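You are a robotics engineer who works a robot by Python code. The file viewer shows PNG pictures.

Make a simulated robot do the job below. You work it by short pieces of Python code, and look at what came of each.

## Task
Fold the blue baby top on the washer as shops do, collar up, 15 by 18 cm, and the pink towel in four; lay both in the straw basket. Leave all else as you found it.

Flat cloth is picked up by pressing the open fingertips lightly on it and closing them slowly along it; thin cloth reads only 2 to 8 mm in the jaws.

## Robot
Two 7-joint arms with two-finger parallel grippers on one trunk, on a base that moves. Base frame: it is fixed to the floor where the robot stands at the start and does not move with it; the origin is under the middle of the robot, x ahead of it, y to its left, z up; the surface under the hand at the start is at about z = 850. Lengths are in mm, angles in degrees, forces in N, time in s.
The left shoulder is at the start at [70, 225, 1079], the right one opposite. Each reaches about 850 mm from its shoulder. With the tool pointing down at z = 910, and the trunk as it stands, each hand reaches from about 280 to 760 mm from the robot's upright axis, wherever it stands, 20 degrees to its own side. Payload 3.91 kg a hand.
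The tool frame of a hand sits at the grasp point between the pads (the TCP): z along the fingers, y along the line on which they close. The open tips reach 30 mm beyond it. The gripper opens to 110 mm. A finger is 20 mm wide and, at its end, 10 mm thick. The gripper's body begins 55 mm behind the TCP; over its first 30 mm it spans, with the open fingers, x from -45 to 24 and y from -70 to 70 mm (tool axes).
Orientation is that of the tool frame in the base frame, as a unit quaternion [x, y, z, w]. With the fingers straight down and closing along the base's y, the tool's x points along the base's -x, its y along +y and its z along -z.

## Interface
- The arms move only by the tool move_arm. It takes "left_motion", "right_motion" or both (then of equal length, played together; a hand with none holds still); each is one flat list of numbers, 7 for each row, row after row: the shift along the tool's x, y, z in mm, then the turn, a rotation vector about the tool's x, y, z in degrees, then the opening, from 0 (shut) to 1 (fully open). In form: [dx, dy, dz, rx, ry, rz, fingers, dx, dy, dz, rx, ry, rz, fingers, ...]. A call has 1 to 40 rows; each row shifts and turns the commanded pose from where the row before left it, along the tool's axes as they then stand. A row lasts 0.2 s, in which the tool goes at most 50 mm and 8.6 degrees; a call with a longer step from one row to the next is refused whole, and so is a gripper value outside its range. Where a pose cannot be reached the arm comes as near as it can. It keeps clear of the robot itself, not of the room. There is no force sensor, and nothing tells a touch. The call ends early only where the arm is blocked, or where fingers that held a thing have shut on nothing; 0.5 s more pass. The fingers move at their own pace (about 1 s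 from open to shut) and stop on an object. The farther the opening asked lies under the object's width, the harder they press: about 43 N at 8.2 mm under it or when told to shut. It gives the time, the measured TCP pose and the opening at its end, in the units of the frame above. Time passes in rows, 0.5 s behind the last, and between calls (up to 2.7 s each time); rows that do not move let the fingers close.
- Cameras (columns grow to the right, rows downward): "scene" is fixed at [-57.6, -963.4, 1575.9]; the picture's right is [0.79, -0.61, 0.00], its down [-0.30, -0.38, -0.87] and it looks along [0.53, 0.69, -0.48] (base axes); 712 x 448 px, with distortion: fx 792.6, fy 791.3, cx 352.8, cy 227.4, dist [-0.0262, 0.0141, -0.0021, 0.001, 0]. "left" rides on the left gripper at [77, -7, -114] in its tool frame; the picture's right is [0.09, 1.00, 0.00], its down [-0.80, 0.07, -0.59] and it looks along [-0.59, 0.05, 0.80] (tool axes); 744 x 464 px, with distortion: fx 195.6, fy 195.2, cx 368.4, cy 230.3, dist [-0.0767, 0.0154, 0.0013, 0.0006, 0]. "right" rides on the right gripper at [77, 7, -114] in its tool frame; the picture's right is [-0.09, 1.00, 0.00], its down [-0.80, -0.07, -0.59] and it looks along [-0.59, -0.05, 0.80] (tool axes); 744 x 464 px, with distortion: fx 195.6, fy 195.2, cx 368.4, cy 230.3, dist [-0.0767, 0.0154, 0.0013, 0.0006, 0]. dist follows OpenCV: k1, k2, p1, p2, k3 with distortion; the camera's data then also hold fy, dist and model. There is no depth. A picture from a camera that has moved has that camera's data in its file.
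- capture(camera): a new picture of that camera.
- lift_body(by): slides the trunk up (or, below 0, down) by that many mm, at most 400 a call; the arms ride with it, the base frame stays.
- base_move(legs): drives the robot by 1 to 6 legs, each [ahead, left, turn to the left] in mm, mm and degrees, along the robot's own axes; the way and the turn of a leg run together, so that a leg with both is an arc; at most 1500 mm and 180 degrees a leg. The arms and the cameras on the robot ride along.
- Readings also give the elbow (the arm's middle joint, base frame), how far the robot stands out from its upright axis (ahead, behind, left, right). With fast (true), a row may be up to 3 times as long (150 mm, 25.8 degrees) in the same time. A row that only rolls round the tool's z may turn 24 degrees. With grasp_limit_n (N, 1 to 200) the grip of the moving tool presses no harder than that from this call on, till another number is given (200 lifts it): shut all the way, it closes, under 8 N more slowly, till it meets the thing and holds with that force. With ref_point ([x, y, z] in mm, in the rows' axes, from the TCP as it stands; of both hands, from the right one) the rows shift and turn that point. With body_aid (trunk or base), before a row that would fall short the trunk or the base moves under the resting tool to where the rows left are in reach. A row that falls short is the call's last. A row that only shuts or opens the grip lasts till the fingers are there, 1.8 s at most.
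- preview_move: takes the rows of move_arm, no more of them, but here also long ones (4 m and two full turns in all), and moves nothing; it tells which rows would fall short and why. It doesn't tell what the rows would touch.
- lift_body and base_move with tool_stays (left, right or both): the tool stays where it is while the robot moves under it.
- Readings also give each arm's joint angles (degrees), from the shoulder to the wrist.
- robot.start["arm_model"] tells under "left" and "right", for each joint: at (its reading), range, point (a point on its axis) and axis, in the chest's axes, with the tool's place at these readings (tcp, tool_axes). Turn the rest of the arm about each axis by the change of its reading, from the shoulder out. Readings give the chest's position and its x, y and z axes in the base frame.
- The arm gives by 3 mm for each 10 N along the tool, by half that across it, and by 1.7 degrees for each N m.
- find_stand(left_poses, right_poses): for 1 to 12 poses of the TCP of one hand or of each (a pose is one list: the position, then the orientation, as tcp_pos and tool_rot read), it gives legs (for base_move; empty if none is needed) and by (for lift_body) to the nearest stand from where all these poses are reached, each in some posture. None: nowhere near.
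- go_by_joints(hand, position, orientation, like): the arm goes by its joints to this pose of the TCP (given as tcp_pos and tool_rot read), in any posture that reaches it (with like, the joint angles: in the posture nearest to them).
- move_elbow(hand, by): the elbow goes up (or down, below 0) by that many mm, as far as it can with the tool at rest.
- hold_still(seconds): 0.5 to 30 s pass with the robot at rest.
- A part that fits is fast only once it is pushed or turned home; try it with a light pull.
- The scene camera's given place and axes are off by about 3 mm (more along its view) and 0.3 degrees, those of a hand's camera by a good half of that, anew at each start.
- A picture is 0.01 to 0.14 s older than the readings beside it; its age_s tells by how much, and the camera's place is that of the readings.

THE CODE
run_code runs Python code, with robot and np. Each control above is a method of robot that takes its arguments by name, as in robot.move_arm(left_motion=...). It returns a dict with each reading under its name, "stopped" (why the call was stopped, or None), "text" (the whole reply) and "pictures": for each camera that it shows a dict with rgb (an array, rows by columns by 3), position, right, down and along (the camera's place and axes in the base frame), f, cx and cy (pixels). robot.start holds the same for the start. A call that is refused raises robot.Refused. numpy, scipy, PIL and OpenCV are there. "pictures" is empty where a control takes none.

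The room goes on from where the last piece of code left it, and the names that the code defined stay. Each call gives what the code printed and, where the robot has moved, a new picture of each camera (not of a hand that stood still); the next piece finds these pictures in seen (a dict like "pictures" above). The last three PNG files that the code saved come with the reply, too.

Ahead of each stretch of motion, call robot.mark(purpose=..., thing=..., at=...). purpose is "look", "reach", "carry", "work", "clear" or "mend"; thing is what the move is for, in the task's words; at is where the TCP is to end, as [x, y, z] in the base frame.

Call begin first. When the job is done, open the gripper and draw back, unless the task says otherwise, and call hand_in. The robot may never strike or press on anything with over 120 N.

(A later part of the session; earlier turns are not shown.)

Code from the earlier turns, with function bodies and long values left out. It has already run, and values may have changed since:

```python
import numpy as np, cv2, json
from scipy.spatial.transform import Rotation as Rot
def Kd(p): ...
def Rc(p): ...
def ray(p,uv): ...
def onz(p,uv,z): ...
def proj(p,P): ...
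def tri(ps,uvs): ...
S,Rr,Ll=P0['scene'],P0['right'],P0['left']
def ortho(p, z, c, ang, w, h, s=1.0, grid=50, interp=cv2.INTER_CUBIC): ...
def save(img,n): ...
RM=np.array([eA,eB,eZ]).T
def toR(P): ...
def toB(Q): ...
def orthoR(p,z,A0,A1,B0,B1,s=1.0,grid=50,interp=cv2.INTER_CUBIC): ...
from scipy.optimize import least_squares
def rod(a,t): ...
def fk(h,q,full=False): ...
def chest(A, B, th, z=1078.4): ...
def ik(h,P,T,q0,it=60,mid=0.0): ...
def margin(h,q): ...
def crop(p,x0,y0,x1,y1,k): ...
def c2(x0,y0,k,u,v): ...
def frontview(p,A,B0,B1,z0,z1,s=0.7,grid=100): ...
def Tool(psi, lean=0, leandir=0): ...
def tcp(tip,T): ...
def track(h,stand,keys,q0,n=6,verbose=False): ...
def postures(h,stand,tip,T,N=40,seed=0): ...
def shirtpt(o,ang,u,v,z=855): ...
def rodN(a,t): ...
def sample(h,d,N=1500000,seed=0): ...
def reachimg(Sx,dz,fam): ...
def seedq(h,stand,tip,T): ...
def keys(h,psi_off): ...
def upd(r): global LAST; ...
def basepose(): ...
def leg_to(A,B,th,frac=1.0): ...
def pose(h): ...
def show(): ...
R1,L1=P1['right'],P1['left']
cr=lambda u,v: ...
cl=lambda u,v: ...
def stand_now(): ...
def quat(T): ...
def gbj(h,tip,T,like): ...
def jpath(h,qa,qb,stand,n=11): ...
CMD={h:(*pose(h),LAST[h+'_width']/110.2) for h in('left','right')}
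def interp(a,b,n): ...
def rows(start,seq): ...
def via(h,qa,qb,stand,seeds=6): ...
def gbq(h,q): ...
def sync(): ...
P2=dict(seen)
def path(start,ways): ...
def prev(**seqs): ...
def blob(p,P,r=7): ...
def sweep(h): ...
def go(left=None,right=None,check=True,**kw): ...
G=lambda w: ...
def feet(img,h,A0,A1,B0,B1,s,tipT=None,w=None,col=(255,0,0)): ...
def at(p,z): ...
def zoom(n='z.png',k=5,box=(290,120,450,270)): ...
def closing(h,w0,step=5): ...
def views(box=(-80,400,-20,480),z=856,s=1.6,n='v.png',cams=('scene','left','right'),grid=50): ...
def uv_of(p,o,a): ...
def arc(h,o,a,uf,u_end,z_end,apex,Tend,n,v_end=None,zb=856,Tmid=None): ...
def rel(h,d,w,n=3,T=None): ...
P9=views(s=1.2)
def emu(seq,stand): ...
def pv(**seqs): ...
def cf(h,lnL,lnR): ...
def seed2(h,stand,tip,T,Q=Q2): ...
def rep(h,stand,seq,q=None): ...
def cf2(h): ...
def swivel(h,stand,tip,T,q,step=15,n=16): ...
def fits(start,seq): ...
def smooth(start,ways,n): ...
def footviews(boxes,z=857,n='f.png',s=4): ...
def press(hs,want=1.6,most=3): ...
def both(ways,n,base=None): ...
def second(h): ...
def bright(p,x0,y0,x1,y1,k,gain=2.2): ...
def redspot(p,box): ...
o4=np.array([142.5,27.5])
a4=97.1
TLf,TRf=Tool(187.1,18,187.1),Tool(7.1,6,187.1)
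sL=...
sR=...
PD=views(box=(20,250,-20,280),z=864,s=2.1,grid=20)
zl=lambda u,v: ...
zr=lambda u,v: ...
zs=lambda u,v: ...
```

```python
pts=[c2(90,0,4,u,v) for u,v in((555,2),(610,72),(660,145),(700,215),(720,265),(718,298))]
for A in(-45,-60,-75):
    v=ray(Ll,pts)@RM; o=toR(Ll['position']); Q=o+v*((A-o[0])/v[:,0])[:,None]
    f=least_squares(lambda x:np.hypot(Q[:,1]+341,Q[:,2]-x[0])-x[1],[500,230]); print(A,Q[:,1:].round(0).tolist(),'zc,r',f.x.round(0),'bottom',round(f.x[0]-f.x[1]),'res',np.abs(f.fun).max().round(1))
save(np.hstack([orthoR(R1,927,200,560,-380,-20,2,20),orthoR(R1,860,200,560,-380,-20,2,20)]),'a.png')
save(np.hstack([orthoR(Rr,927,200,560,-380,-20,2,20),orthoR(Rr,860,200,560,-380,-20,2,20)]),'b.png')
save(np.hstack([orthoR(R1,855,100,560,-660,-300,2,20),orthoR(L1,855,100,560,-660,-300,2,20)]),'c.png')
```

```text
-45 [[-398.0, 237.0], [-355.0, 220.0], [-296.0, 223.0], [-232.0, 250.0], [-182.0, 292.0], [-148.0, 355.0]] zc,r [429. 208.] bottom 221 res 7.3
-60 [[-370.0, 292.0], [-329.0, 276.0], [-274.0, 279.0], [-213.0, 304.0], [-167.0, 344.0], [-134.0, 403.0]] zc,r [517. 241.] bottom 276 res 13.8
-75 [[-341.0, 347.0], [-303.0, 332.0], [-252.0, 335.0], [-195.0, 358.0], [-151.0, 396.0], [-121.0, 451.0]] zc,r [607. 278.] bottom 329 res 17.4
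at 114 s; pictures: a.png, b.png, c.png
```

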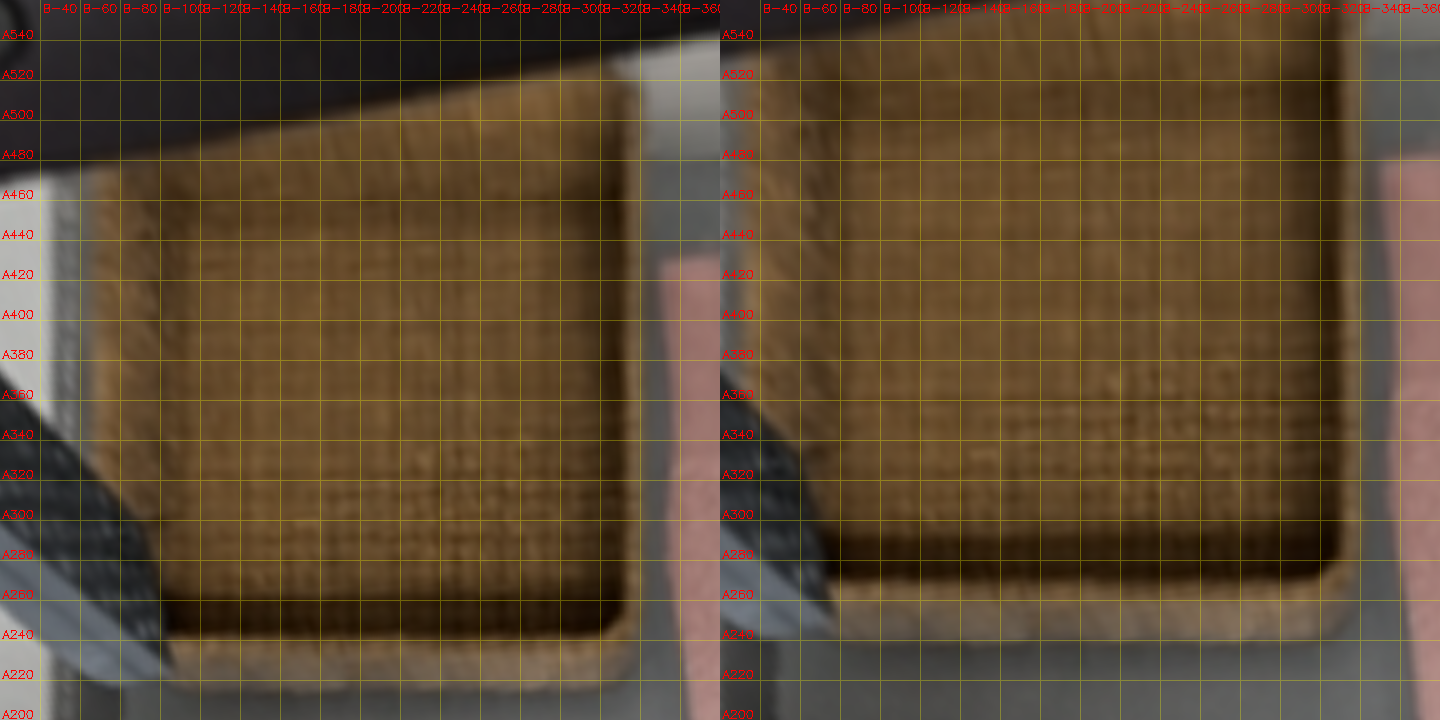

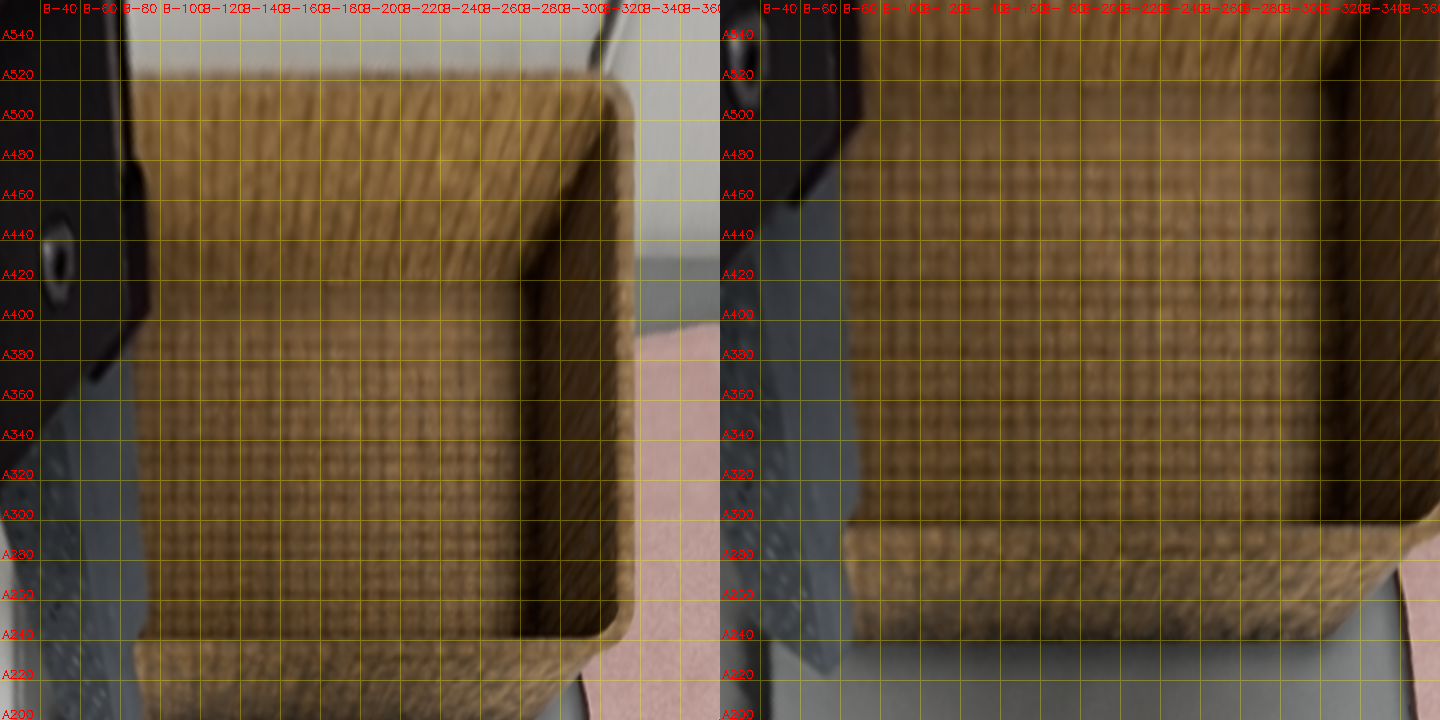

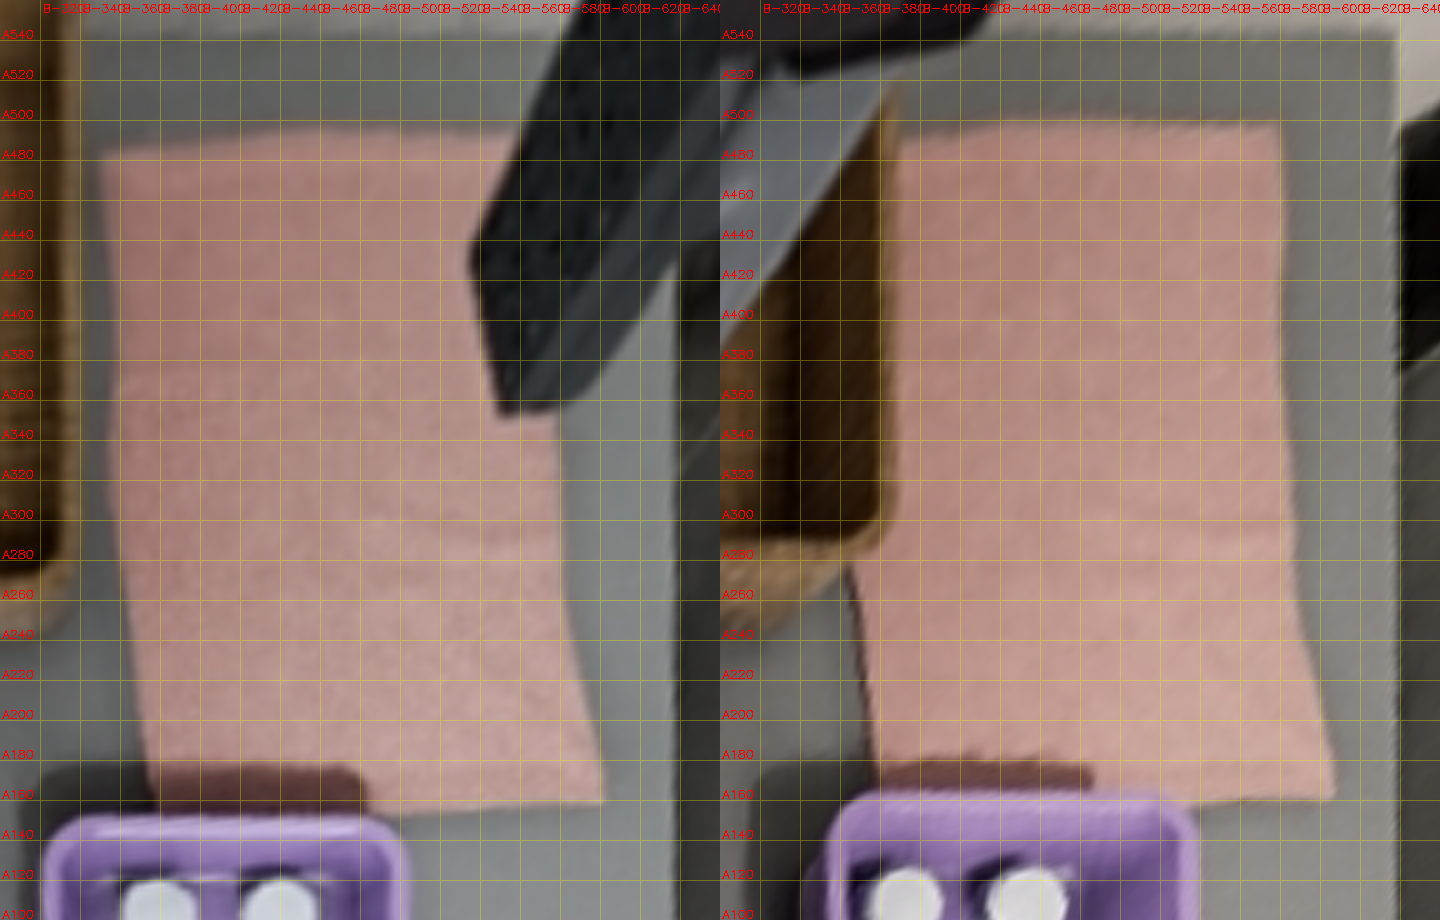

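```python
s3=(-320,-468,0)
tw={'left':[((255,-385,975),Tool(90),G(34))],'right':[((262,-555,975),Tool(270),G(34))]}
e={h:emu(tw[h],s3) for h in tw}; print([e[h][0][0].round(0) for h in e])
sL=smooth(CMD['left'],[(CMD['left'][0]+[-10,25,45],Tool(180,15,185),G(32)),e['left'][0]],12)
sR=smooth(CMD['right'],[(CMD['right'][0]+[8,10,45],Tool(0,5,185),G(32)),e['right'][0]],len(sL))
print(len(sL),len(sR))
# the rest of the towel's first fold, as it would lie from the new stand
def rest(h):
    A,B=(319,-383) if h=='left' else (327,-556); ps=90 if h=='left' else 270
    return emu([((A,B,853),Tool(ps),0),((A,B,950),Tool(ps),0),((A-10,B,1035),Tool(ps,10,180),0),((A-60,B,985),Tool(ps,15,180),0),((A-135,B,868),Tool(ps,15,180),0)],s3)
print(pv(left=sL+rest('left'),right=sR+rest('right')) if len(sL)==len(sR) else '')
```

```text
[array([ 91., 291., 975.]), array([199., 159., 975.])]
12 12
left hand would fall short: row 13 (row 13: joint 3 at its end (1 is at the shoulder); short by 13.0 mm and 0.0 degrees; another posture of the arm reaches the last pose; with body_aid the robot looks for a place from which the rows are in reach)
right hand would fall short: row 13 (row 13: joint 3 at its end (1 is at the shoulder); short by 18.0 mm and 0.0 degrees; another posture of the arm reaches the last pose; with body_aid the robot looks for a place from which the rows are in reach)
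at 114 s; pictures: scene
```

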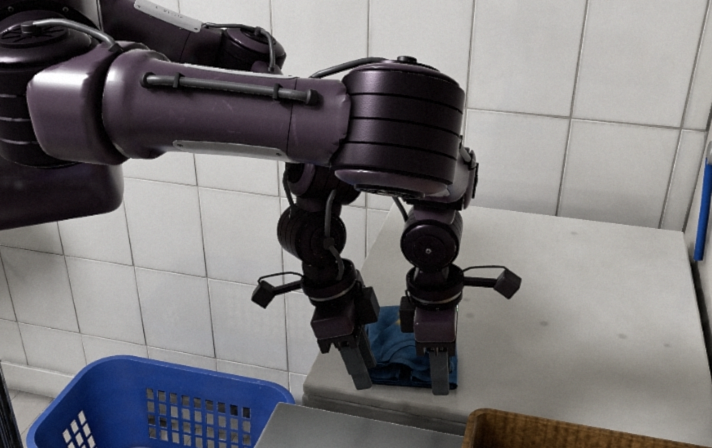

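```python
def rest(h,s3):
    A,B=(319,-383) if h=='left' else (327,-556); ps=90 if h=='left' else 270
    return emu([((A-60,B,975),Tool(ps),0),((A-10,B,900),Tool(ps),0),((A,B,850),Tool(ps),0),((A+5,B,850),Tool(ps),0),((A,B,950),Tool(ps),0),((A-10,B,1035),Tool(ps,10,180),0),((A-60,B,985),Tool(ps,15,180),0),((A-135,B,868),Tool(ps,15,180),0)],s3)
for s3 in((-314,-468,0,1343),(-314,-468,0,1313),(-314,-468,0,1293),(-314,-468,0,1273),(-320,-468,0,1283)):
    print(s3,pv(left=sL[:8]+rest('left',s3),right=sR[:8]+rest('right',s3)))
```

```text
(-314, -468, 0, 1343) left hand would fall short: row 11, 12 (row 11: joint 3 at its end (1 is at the shoulder); short by 8.0 mm and 0.0 degrees; another posture of the arm reaches the last pose; with body_aid the robot looks for a place from which the rows are in reach)
right hand would fall short: row 11, 12 (row 11: joint 3 at its end (1 is at the shoulder); short by 18.0 mm and 0.0 degrees; another posture of the arm reaches the last pose; with body_aid the robot looks for a place from which the rows are in reach)
(-314, -468, 0, 1313) right hand would fall short: row 12 (row 12: joint 3 at its end (1 is at the shoulder); short by 5.0 mm and 0.0 degrees; the last pose is in reach with the trunk moved by -50.0 mm; with body_aid the robot looks for a place from which the rows are in reach)
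(-314, -468, 0, 1293) every row is in reach
(-314, -468, 0, 1273) every row is in reach
(-320, -468, 0, 1283) every row is in reach
at 114 s; pictures: scene
```

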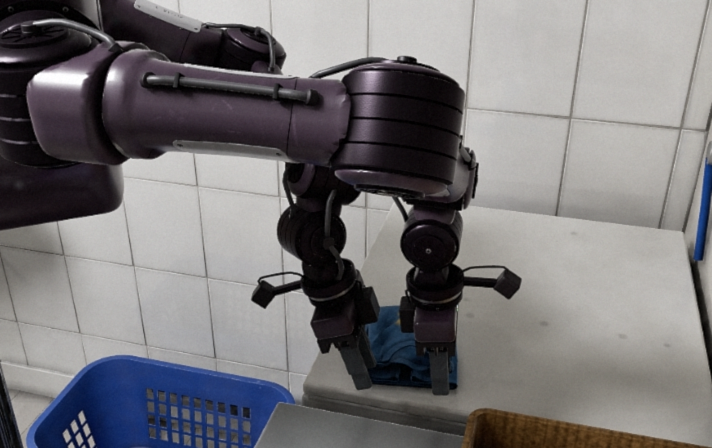

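```python
robot.mark(purpose='reach',thing='pink towel, middle of its long edges',at=toB([327,-556,883]).tolist())
r=go(sL,sR)
PE={c:robot.capture(camera=c)['pictures'][c] for c in('scene','left','right')}
save(np.hstack([orthoR(PE[c],866,20,250,-20,280,2.1,20) for c in PE]),'v.png'); save(bright(PE['scene'],340,280,480,410,8,1.8),'a.png')
print(leg_to(-368,-438,0))
r=upd(robot.base_move(legs=[leg_to(-368,-438,0),[48,-30,0]])); sync(); show()
```

```text
left cmd [ 91.1 290.9 975. ] err [ 0.6 -1.9 -1. ] ang [-0.2 -0.2 -0.2] w 32.3 q [92, 13, -110, 65, -72, 10, 53]
right cmd [199.  159.4 975. ] err [-0.3 -1.9  0.8] ang [ 0.1 -0.1  0. ] w 35.0 q [93, 12, -111, 64, -72, 11, 52]
[-150.3522357135385, -289.40361115285384, -37.0]
t 122.7 stopped stopped in leg 1: the robot was blocked; the commanded pose is now the measured one base [-318.  -138.8   34.8] chest z 1345.2
  left tip [108.  255.6 974.6] psi 124.7 z [ 0. -0. -1.] w 32.3 q [92.3, 13.0, -110.2, 65.2, -72.4, 10.0, 53.3] elbow [-172.  294. 1350.]
  right tip [210.2 120.  976. ] psi 304.9 z [ 0.  0. -1.] w 35.0 q [92.8, 12.5, -111.3, 63.5, -72.2, 11.2, 52.4] elbow [ 140. -154. 1353.]
at 123 s; pictures: scene, right, left, v.png, a.png
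```

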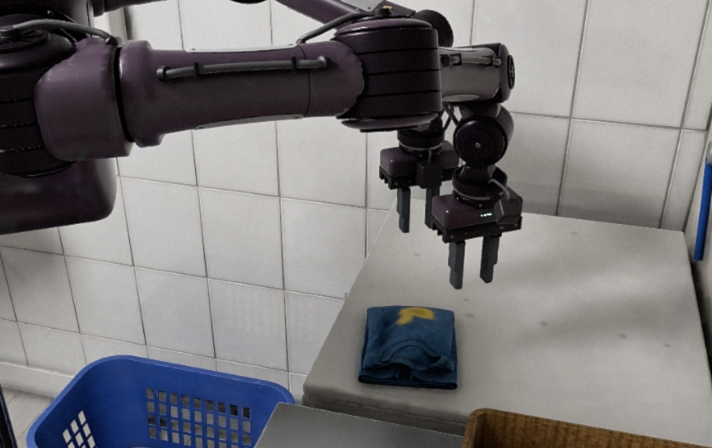

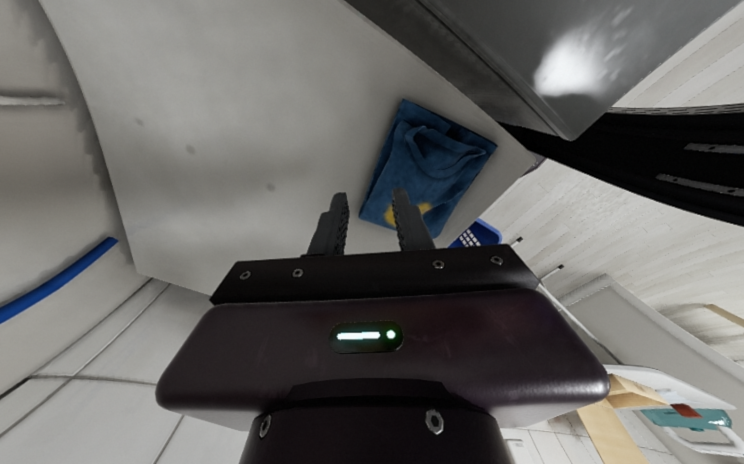

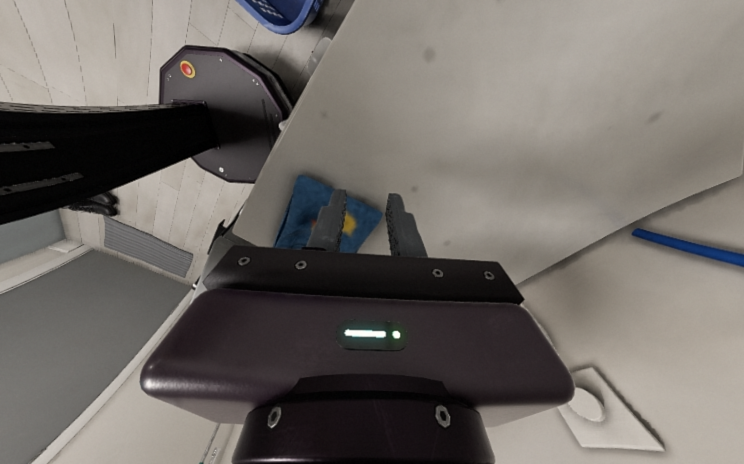

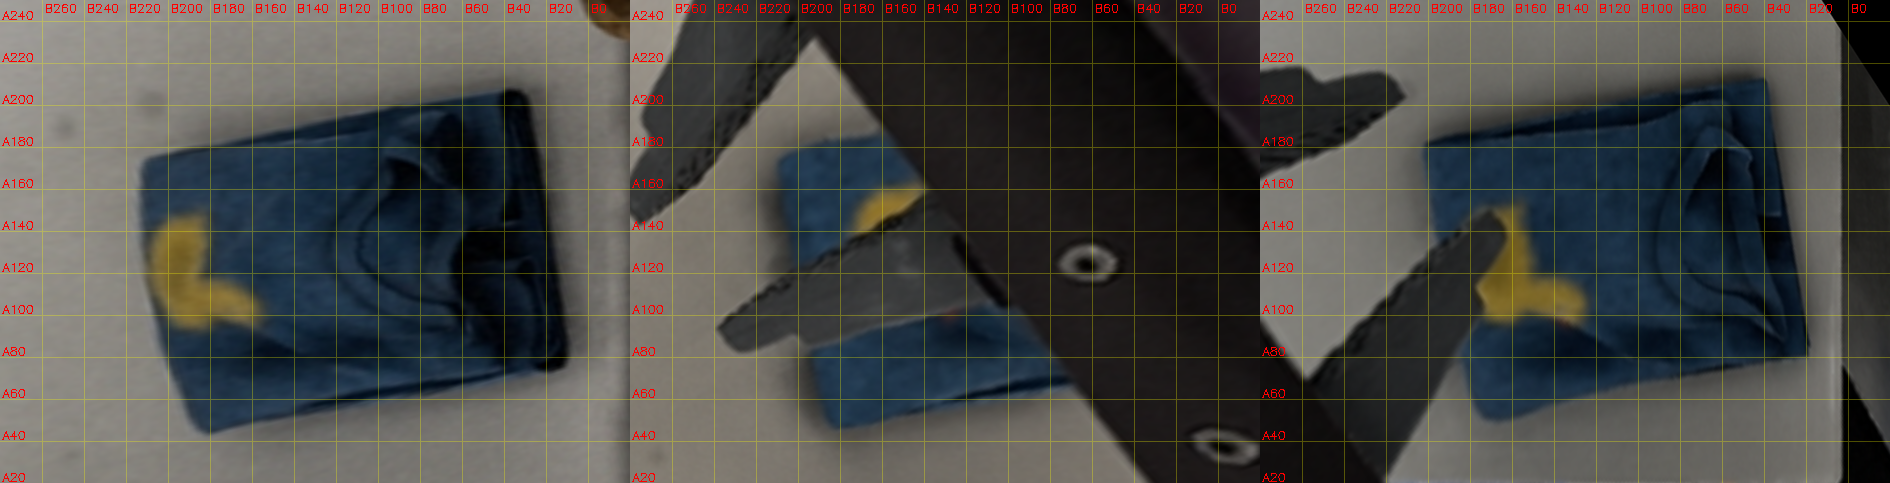

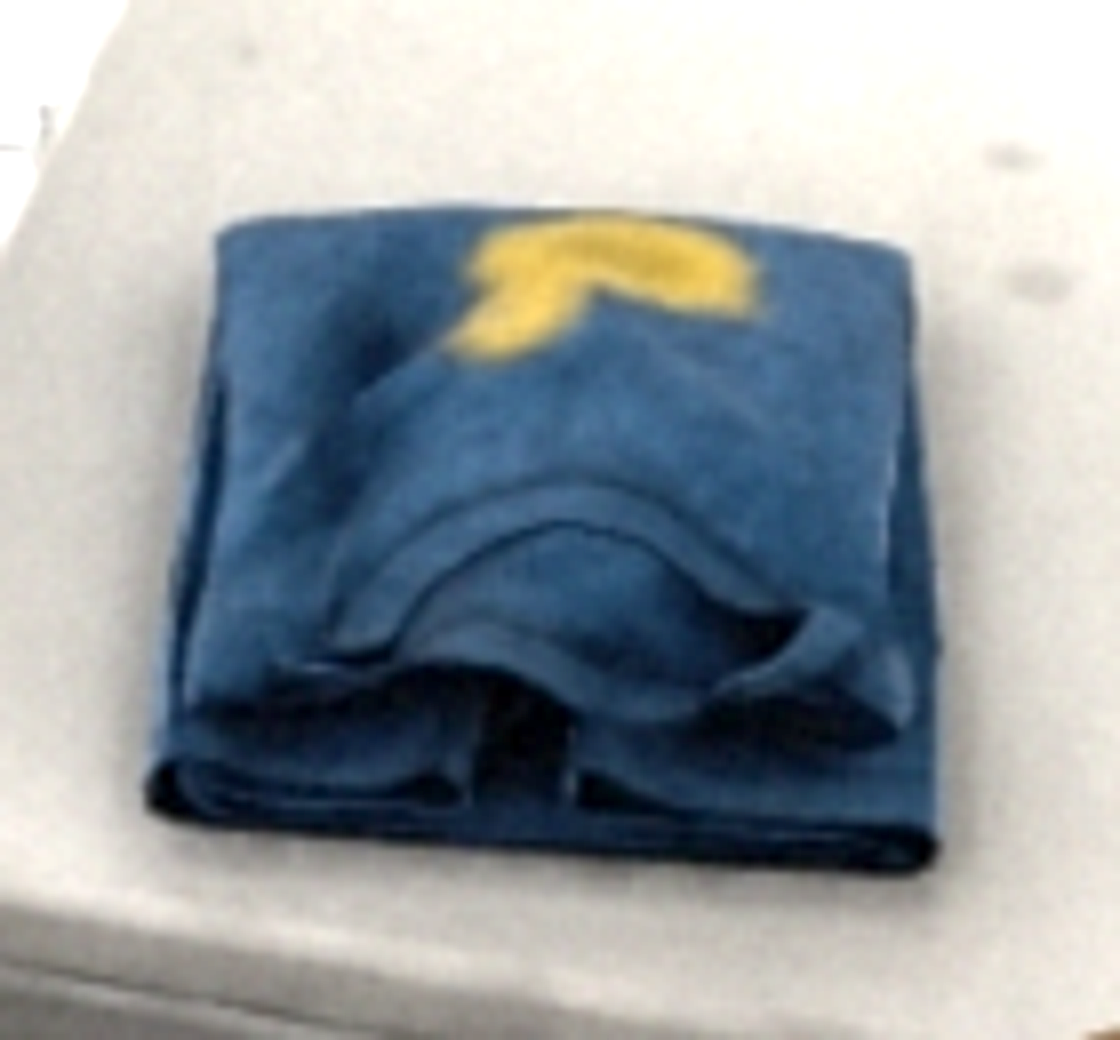

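```python
print(r['text'])
PF=dict(seen)
save(bright(PF['left'],40,0,340,260,4,1.6),'a.png')
save(np.hstack([orthoR(PF['left'],250,-800,100,-700,400,0.8,100),orthoR(P9['left'],250,-800,100,-700,400,0.8,100)]),'b.png')
save(bright(PF['right'],460,40,744,464,3,1.3),'c.png')
```

```text
time_s: 122.7
left_tcp_pos: [680.3, -176.7, 1004.6]
left_tool_rot: [0.811, 0.585, -0.002, 0.002]
left_width: 32.3
left_joint angles: [92.3, 13.0, -110.2, 65.2, -72.4, 10.0, 53.3]
left_elbow: [543.0, 70.0, 1350.0]
right_tcp_pos: [633.1, -340.1, 1006.0]
right_tool_rot: [-0.586, 0.81, 0.0, 0.001]
right_width: 35.0
right_joint angles: [92.8, 12.5, -111.3, 63.5, -72.2, 11.2, 52.4]
right_elbow: [372.0, -448.0, 1353.0]
trunk travel left (down, up): [-840.0, 100.0]
robot x, y, heading: [109.1, -73.0, -18.3]
stands out: [640.0, 260.0, 350.0, 350.0]
chest position: [115.5, -77.4, 1345.2]
chest axes: [[0.9497, -0.313, -0.0052], [0.313, 0.9498, 0.0002], [0.0049, -0.0018, 1.0]]
stopped in leg 1: the robot was blocked; the commanded pose is now the measured one
at 123 s; pictures: a.png, b.png, c.png
```

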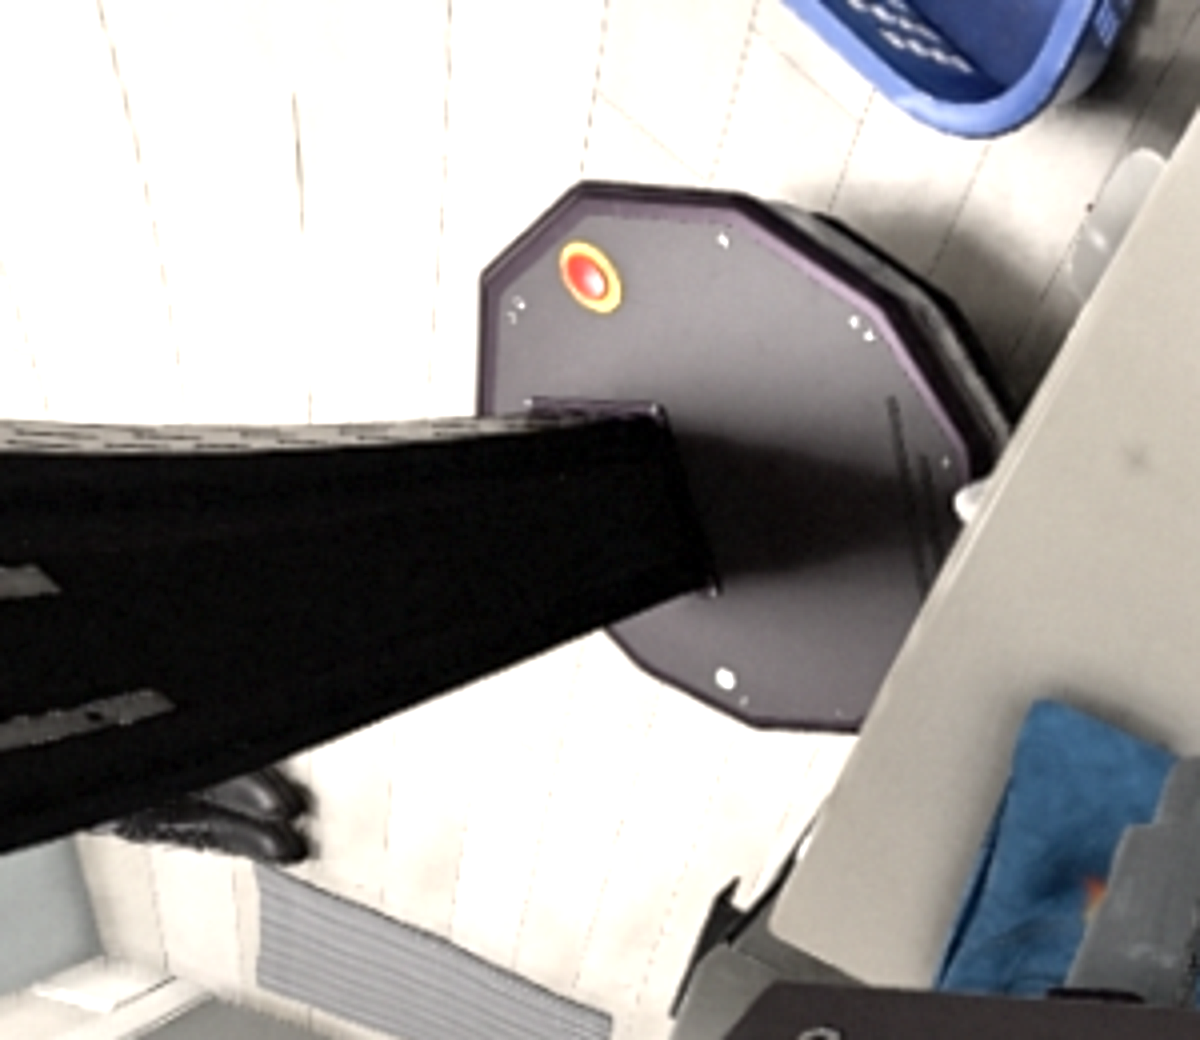

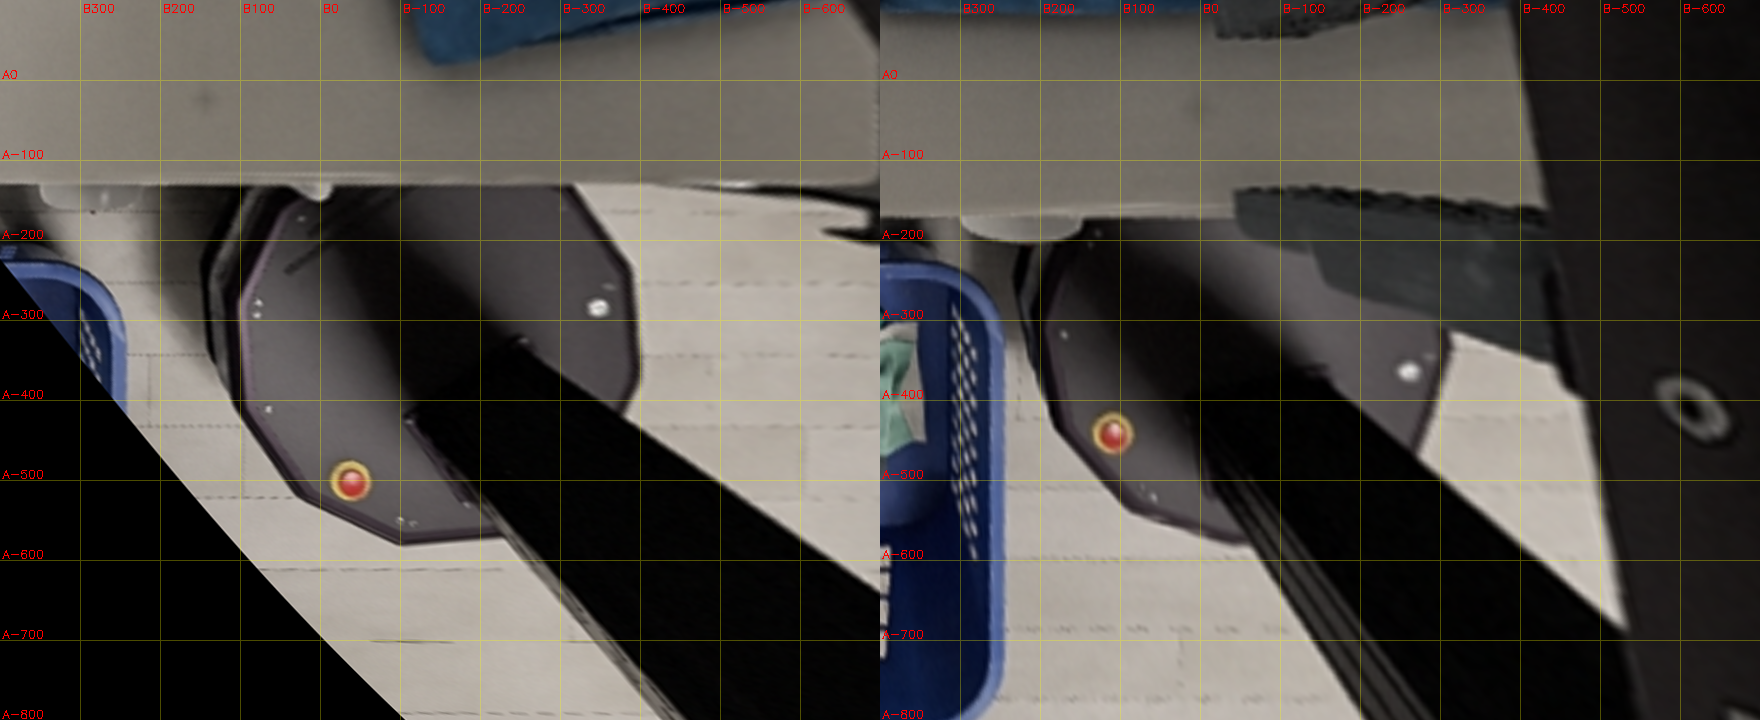

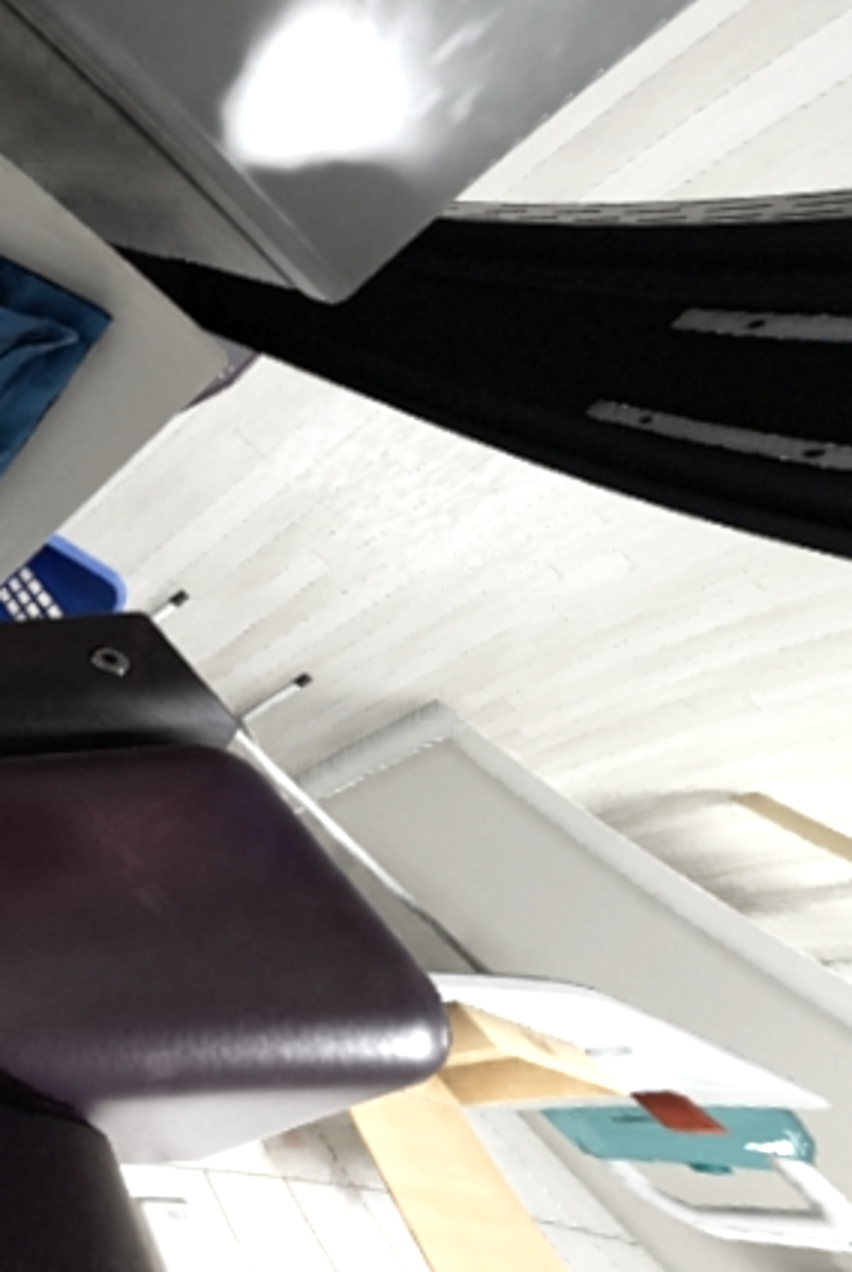

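```python
R2=P2['right']
def onA(p,uv,A):
    v=ray(p,uv)@RM; o=toR(p['position']); return o+v*((A-o[0])/v[:,0])[:,None]
X,e=tri([R2,P2['left']],[(457,67),(609,272)]); print('socket',toR(X).round(0),e)
Aw=toR(X)[0]+25
Q=onA(R2,[(560,128),(577,181),(500,252)],Aw); print(Q.round(0))
print('shelf front',toR(onz(R2,[(695,179),(567,318),(650,240),(740,186)],Q[1,2])).round(0))
# dryer door seen from above in two pictures: outermost rim, handle
for n,a,b in [('handle foot',(352,168),(572,128)),('door hinge',(825,228),(1140,330))]:
    X,e=tri([R1,L1],[cr(*a),cl(*b)]); print(n,toR(X).round(0),e)
for nm,p,pts in (('R1',R1,[cr(450,151),cr(560,158),cr(650,170)]),('L1',L1,[cl(690,145),cl(800,185),cl(900,232),cl(1000,252)])):
    for z in (280,400,517): print(nm,z,toR(onz(p,pts,z)).round(0)[:,:2].tolist(), toR(p['position']).round(0))
```

```text
socket [ 547.  243. 1057.] [0.3, 0.3]
[[ 572.  454. 1361.]
 [ 572.  445. 1544.]
 [ 572.  111. 1553.]]
shelf front [[ 375.  450. 1544.]
 [ 325.   38. 1544.]
 [ 336.  267. 1544.]
 [ 330.  425. 1544.]]
handle foot [ -56. -540.  533.] [0.5, 0.5]
door hinge [ -52. -139.  388.] [21.6, 21.6]
R1 280 [[-99.0, -498.0], [-105.0, -393.0], [-105.0, -306.0]] [  20. -348. 1471.]
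R1 400 [[-87.0, -483.0], [-92.0, -388.0], [-93.0, -310.0]] [  20. -348. 1471.]
R1 517 [[-75.0, -468.0], [-80.0, -384.0], [-80.0, -314.0]] [  20. -348. 1471.]
L1 280 [[-64.0, -583.0], [-59.0, -481.0], [-46.0, -384.0], [-55.0, -289.0]] [ -85.   -3. 1432.]
L1 400 [[-66.0, -523.0], [-61.0, -431.0], [-50.0, -345.0], [-58.0, -259.0]] [ -85.   -3. 1432.]
L1 517 [[-68.0, -464.0], [-64.0, -382.0], [-54.0, -306.0], [-61.0, -230.0]] [ -85.   -3. 1432.]
at 123 s; pictures: none, as the robot has not moved
```

```python
for s3 in((-337,-468,0,1273),(-337,-468,0,1253),(-337,-468,0,1233),(-337,-468,0,1213)):
    print(s3,pv(left=rest('left',s3),right=rest('right',s3)))
def legs_via(*stands):
    a,b,t=basepose(); out=[]
    for A,B,th in stands:
        d=Rot.from_euler('z',-t,degrees=True).apply([A-a,B-b,0]); dt=th-t
        if abs(dt)>0.3: hh=np.radians(dt)/2; d=Rot.from_euler('z',-hh).apply(d)*hh/np.sin(hh)
        out.append([float(d[0]),float(d[1]),float(dt)]); a,b,t=A,B,th
    return out
robot.mark(purpose='reach',thing='pink towel, middle of its long edges',at=toB([327,-556,883]).tolist())
L=legs_via((-392,-185,basepose()[2]),(-392,-468,0)); print(L)
r=upd(robot.base_move(legs=L)); sync(); show()
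```

```text
(-337, -468, 0, 1273) left hand would fall short: row 3, 4, 5 (row 3: joint 3 at its end (1 is at the shoulder); short by 10.0 mm and 0.0 degrees; another posture of the arm reaches the last pose; with body_aid the robot looks for a place from which the rows are in reach)
right hand would fall short: row 3, 4, 5 (row 3: joint 3 at its end (1 is at the shoulder); short by 26.0 mm and 0.0 degrees; another posture of the arm reaches the last pose; with body_aid the robot looks for a place from which the rows are in reach)
(-337, -468, 0, 1253) left hand would fall short: row 4, 5 (row 4: joint 3 at its end (1 is at the shoulder); short by 6.0 mm and 0.0 degrees; another posture of the arm reaches the last pose; with body_aid the robot looks for a place from which the rows are in reach)
right hand would fall short: row 3, 4, 5 (row 3: joint 3 at its end (1 is at the shoulder); short by 17.0 mm and 0.0 degrees; another posture of the arm reaches the last pose; with body_aid the robot looks for a place from which the rows are in reach)
(-337, -468, 0, 1233) right hand would fall short: row 3, 4, 5 (row 3: joint 3 at its end (1 is at the shoulder); short by 9.0 mm and 0.0 degrees; another posture of the arm reaches the last pose; with body_aid the robot looks for a place from which the rows are in reach)
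(-337, -468, 0, 1213) right hand would fall short: row 4, 5 (row 4: joint 3 at its end (1 is at the shoulder); short by 7.0 mm and 0.0 degrees; another posture of the arm reaches the last pose; with body_aid the robot looks for a place from which the rows are in reach)
[[-87.14823833151485, 4.249680622355961, 0.0], [-85.94350302670478, -274.24605166178014, -34.8]]
t 125.9 stopped None base [-388.7 -470.7    0.1] chest z 1345.2
  left tip [ 184.6 -387.9  974.8] psi 89.9 z [ 0. -0. -1.] w 32.3 q [92.3, 12.9, -110.2, 65.2, -72.4, 10.0, 53.3] elbow [ -24. -195. 1350.]
  right tip [ 191.2 -557.7  976.1] psi 270.1 z [ 0.  0. -1.] w 35.0 q [92.8, 12.5, -111.3, 63.6, -72.2, 11.2, 52.4] elbow [ -22. -741. 1353.]
at 126 s; pictures: scene, right, left
```

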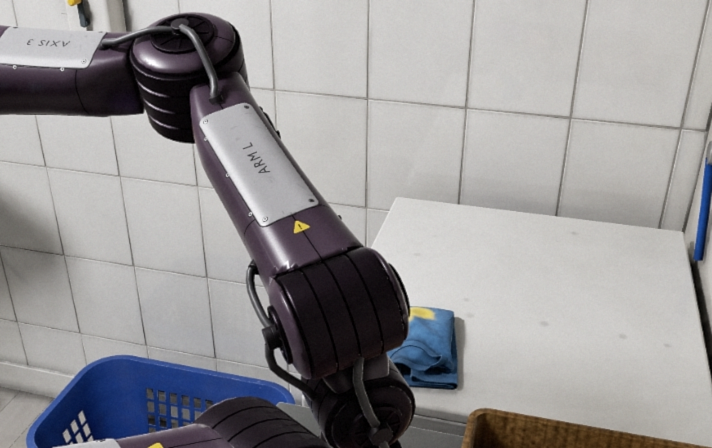

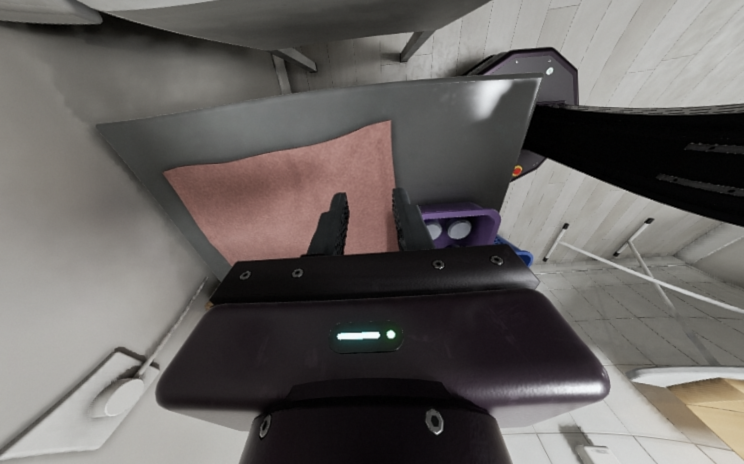

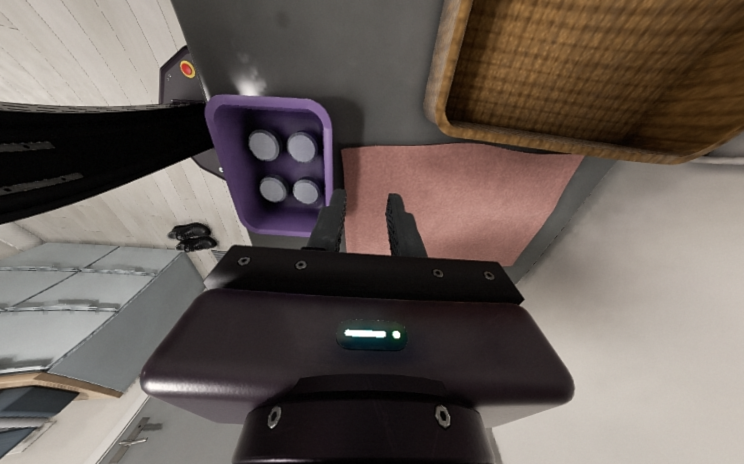

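```python
PG=dict(seen)
box=(100,540,-660,-300)
save(np.hstack([orthoR(PG['left'],854,*box,2,20),orthoR(PG['right'],854,*box,2,20)]),'a.png')
def rest(h,s3,draw=32,ln=12):
    A,B=(319,-383) if h=='left' else (327,-556); ps=90 if h=='left' else 270
    return emu([((A-40,B,920),Tool(ps,ln,180),0),((A,B,856),Tool(ps,ln,180),0),((A-draw/2,B,853),Tool(ps,ln/2,180),0),((A-draw,B,850),Tool(ps),0),((A-draw,B,950),Tool(ps),0),((A-10,B,1035),Tool(ps,15,180),0),((A-60,B,985),Tool(ps,15,180),0),((A-135,B,868),Tool(ps,15,180),0)],s3)
for s3 in((-338,-470,0,1343),(-338,-470,0,1303),(-338,-470,0,1283)):
    for d in (25,35): print(s3,d,pv(left=rest('left',s3,d),right=rest('right',s3,d))[:400])
```

```text
(-338, -470, 0, 1343) 25 right hand would fall short: row 4 (row 4: joint 3 at its end (1 is at the shoulder); short by 6.0 mm and 4.0 degrees; another posture of the arm reaches the last pose; with body_aid the robot looks for a place from which the rows are in reach)
(-338, -470, 0, 1343) 35 every row is in reach
(-338, -470, 0, 1303) 25 every row is in reach
(-338, -470, 0, 1303) 35 every row is in reach
(-338, -470, 0, 1283) 25 every row is in reach
(-338, -470, 0, 1283) 35 every row is in reach
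at 126 s; pictures: scene, a.png
```

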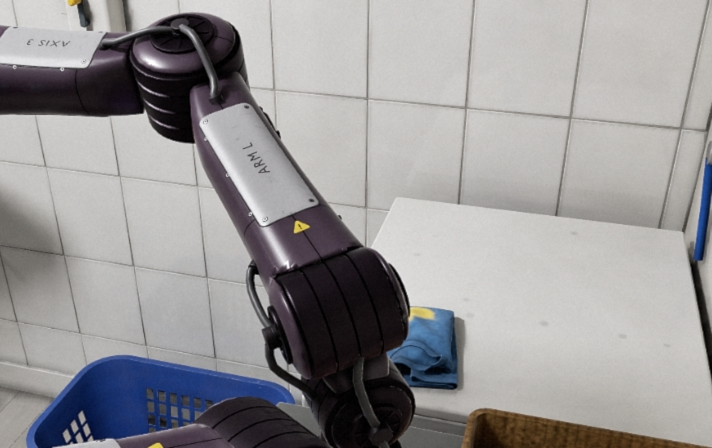

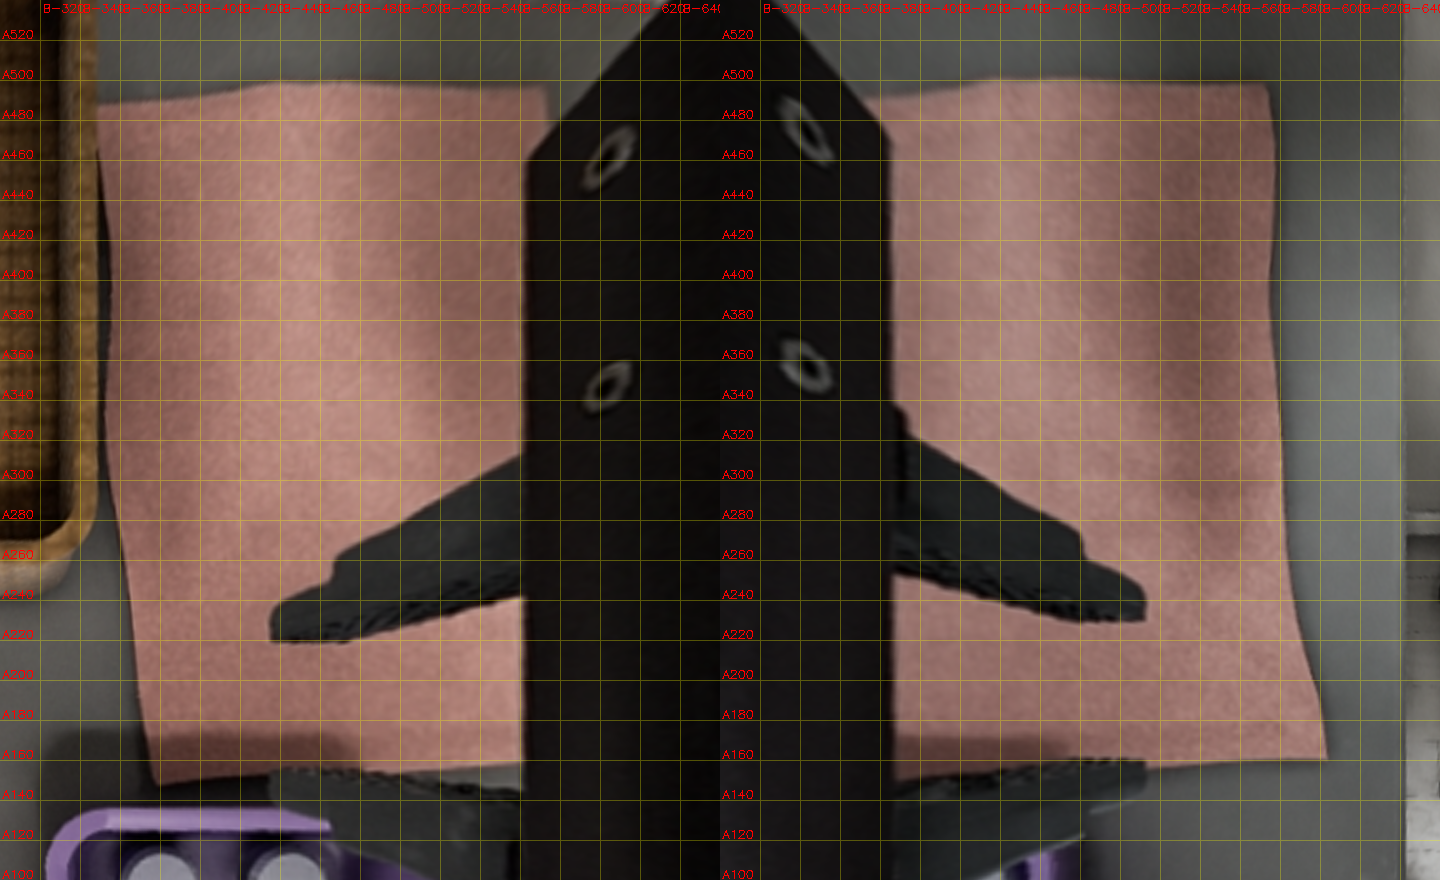

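```python
r=upd(robot.base_move(legs=legs_via((-340,-470,0)))); r=upd(robot.lift_body(by=-42)); sync(); show()
aT=2.9
TLt=lambda ln=0:Tool(90+aT,ln,180+aT); TRt=lambda ln=0:Tool(270+aT,ln,180+aT)
pL=np.array([319.5,-384,861.]); pR=np.array([328.3,-552,861.])
CMD['left']=(*CMD['left'][:2],G(32)); CMD['right']=(*CMD['right'][:2],G(35))
sL=smooth(CMD['left'],[(pL+[-15,0,30],TLt(10),G(32)),(pL+[0,0,6],TLt(12),G(32))],6); sL+=path(sL[-1],[(pL,TLt(12),G(32),2)])
sR=smooth(CMD['right'],[(pR+[-15,0,30],TRt(10),G(35)),(pR+[0,0,6],TRt(12),G(35))],6); sR+=path(sR[-1],[(pR,TRt(12),G(35),2)])
r=go(sL,sR)
footviews({'left':(240,400,-460,-330),'right':(240,400,-610,-480)},z=854); zoom()
```

```text
t 128.7 stopped None base [-340.2 -471.5    0. ] chest z 1303.6
  left tip [ 232.7 -386.   932.9] psi 89.8 z [ 0.   -0.01 -1.  ] w 32.3 q [92.2, 13.1, -110.0, 65.2, -72.5, 9.9, 53.2] elbow [  25. -194. 1308.]
  right tip [ 239.1 -556.2  934.7] psi 269.9 z [ 0. -0. -1.] w 35.0 q [92.7, 12.4, -111.1, 63.4, -72.4, 11.1, 52.2] elbow [  25. -740. 1311.]
left cmd [ 319.5 -384.   861. ] err [ 0.8 -0.2 -0.3] ang [ 0.2  0.1 -0.1] w 32.3 q [82, 2, -116, 41, -58, 5, 47]
right cmd [ 328.3 -552.   861. ] err [ 0.2  0.4 -0.3] ang [-0.   0.2 -0.1] w 35.0 q [82, 1, -118, 37, -57, 9, 41]
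at 131 s; pictures: scene, right, left, f.png, z.png
```

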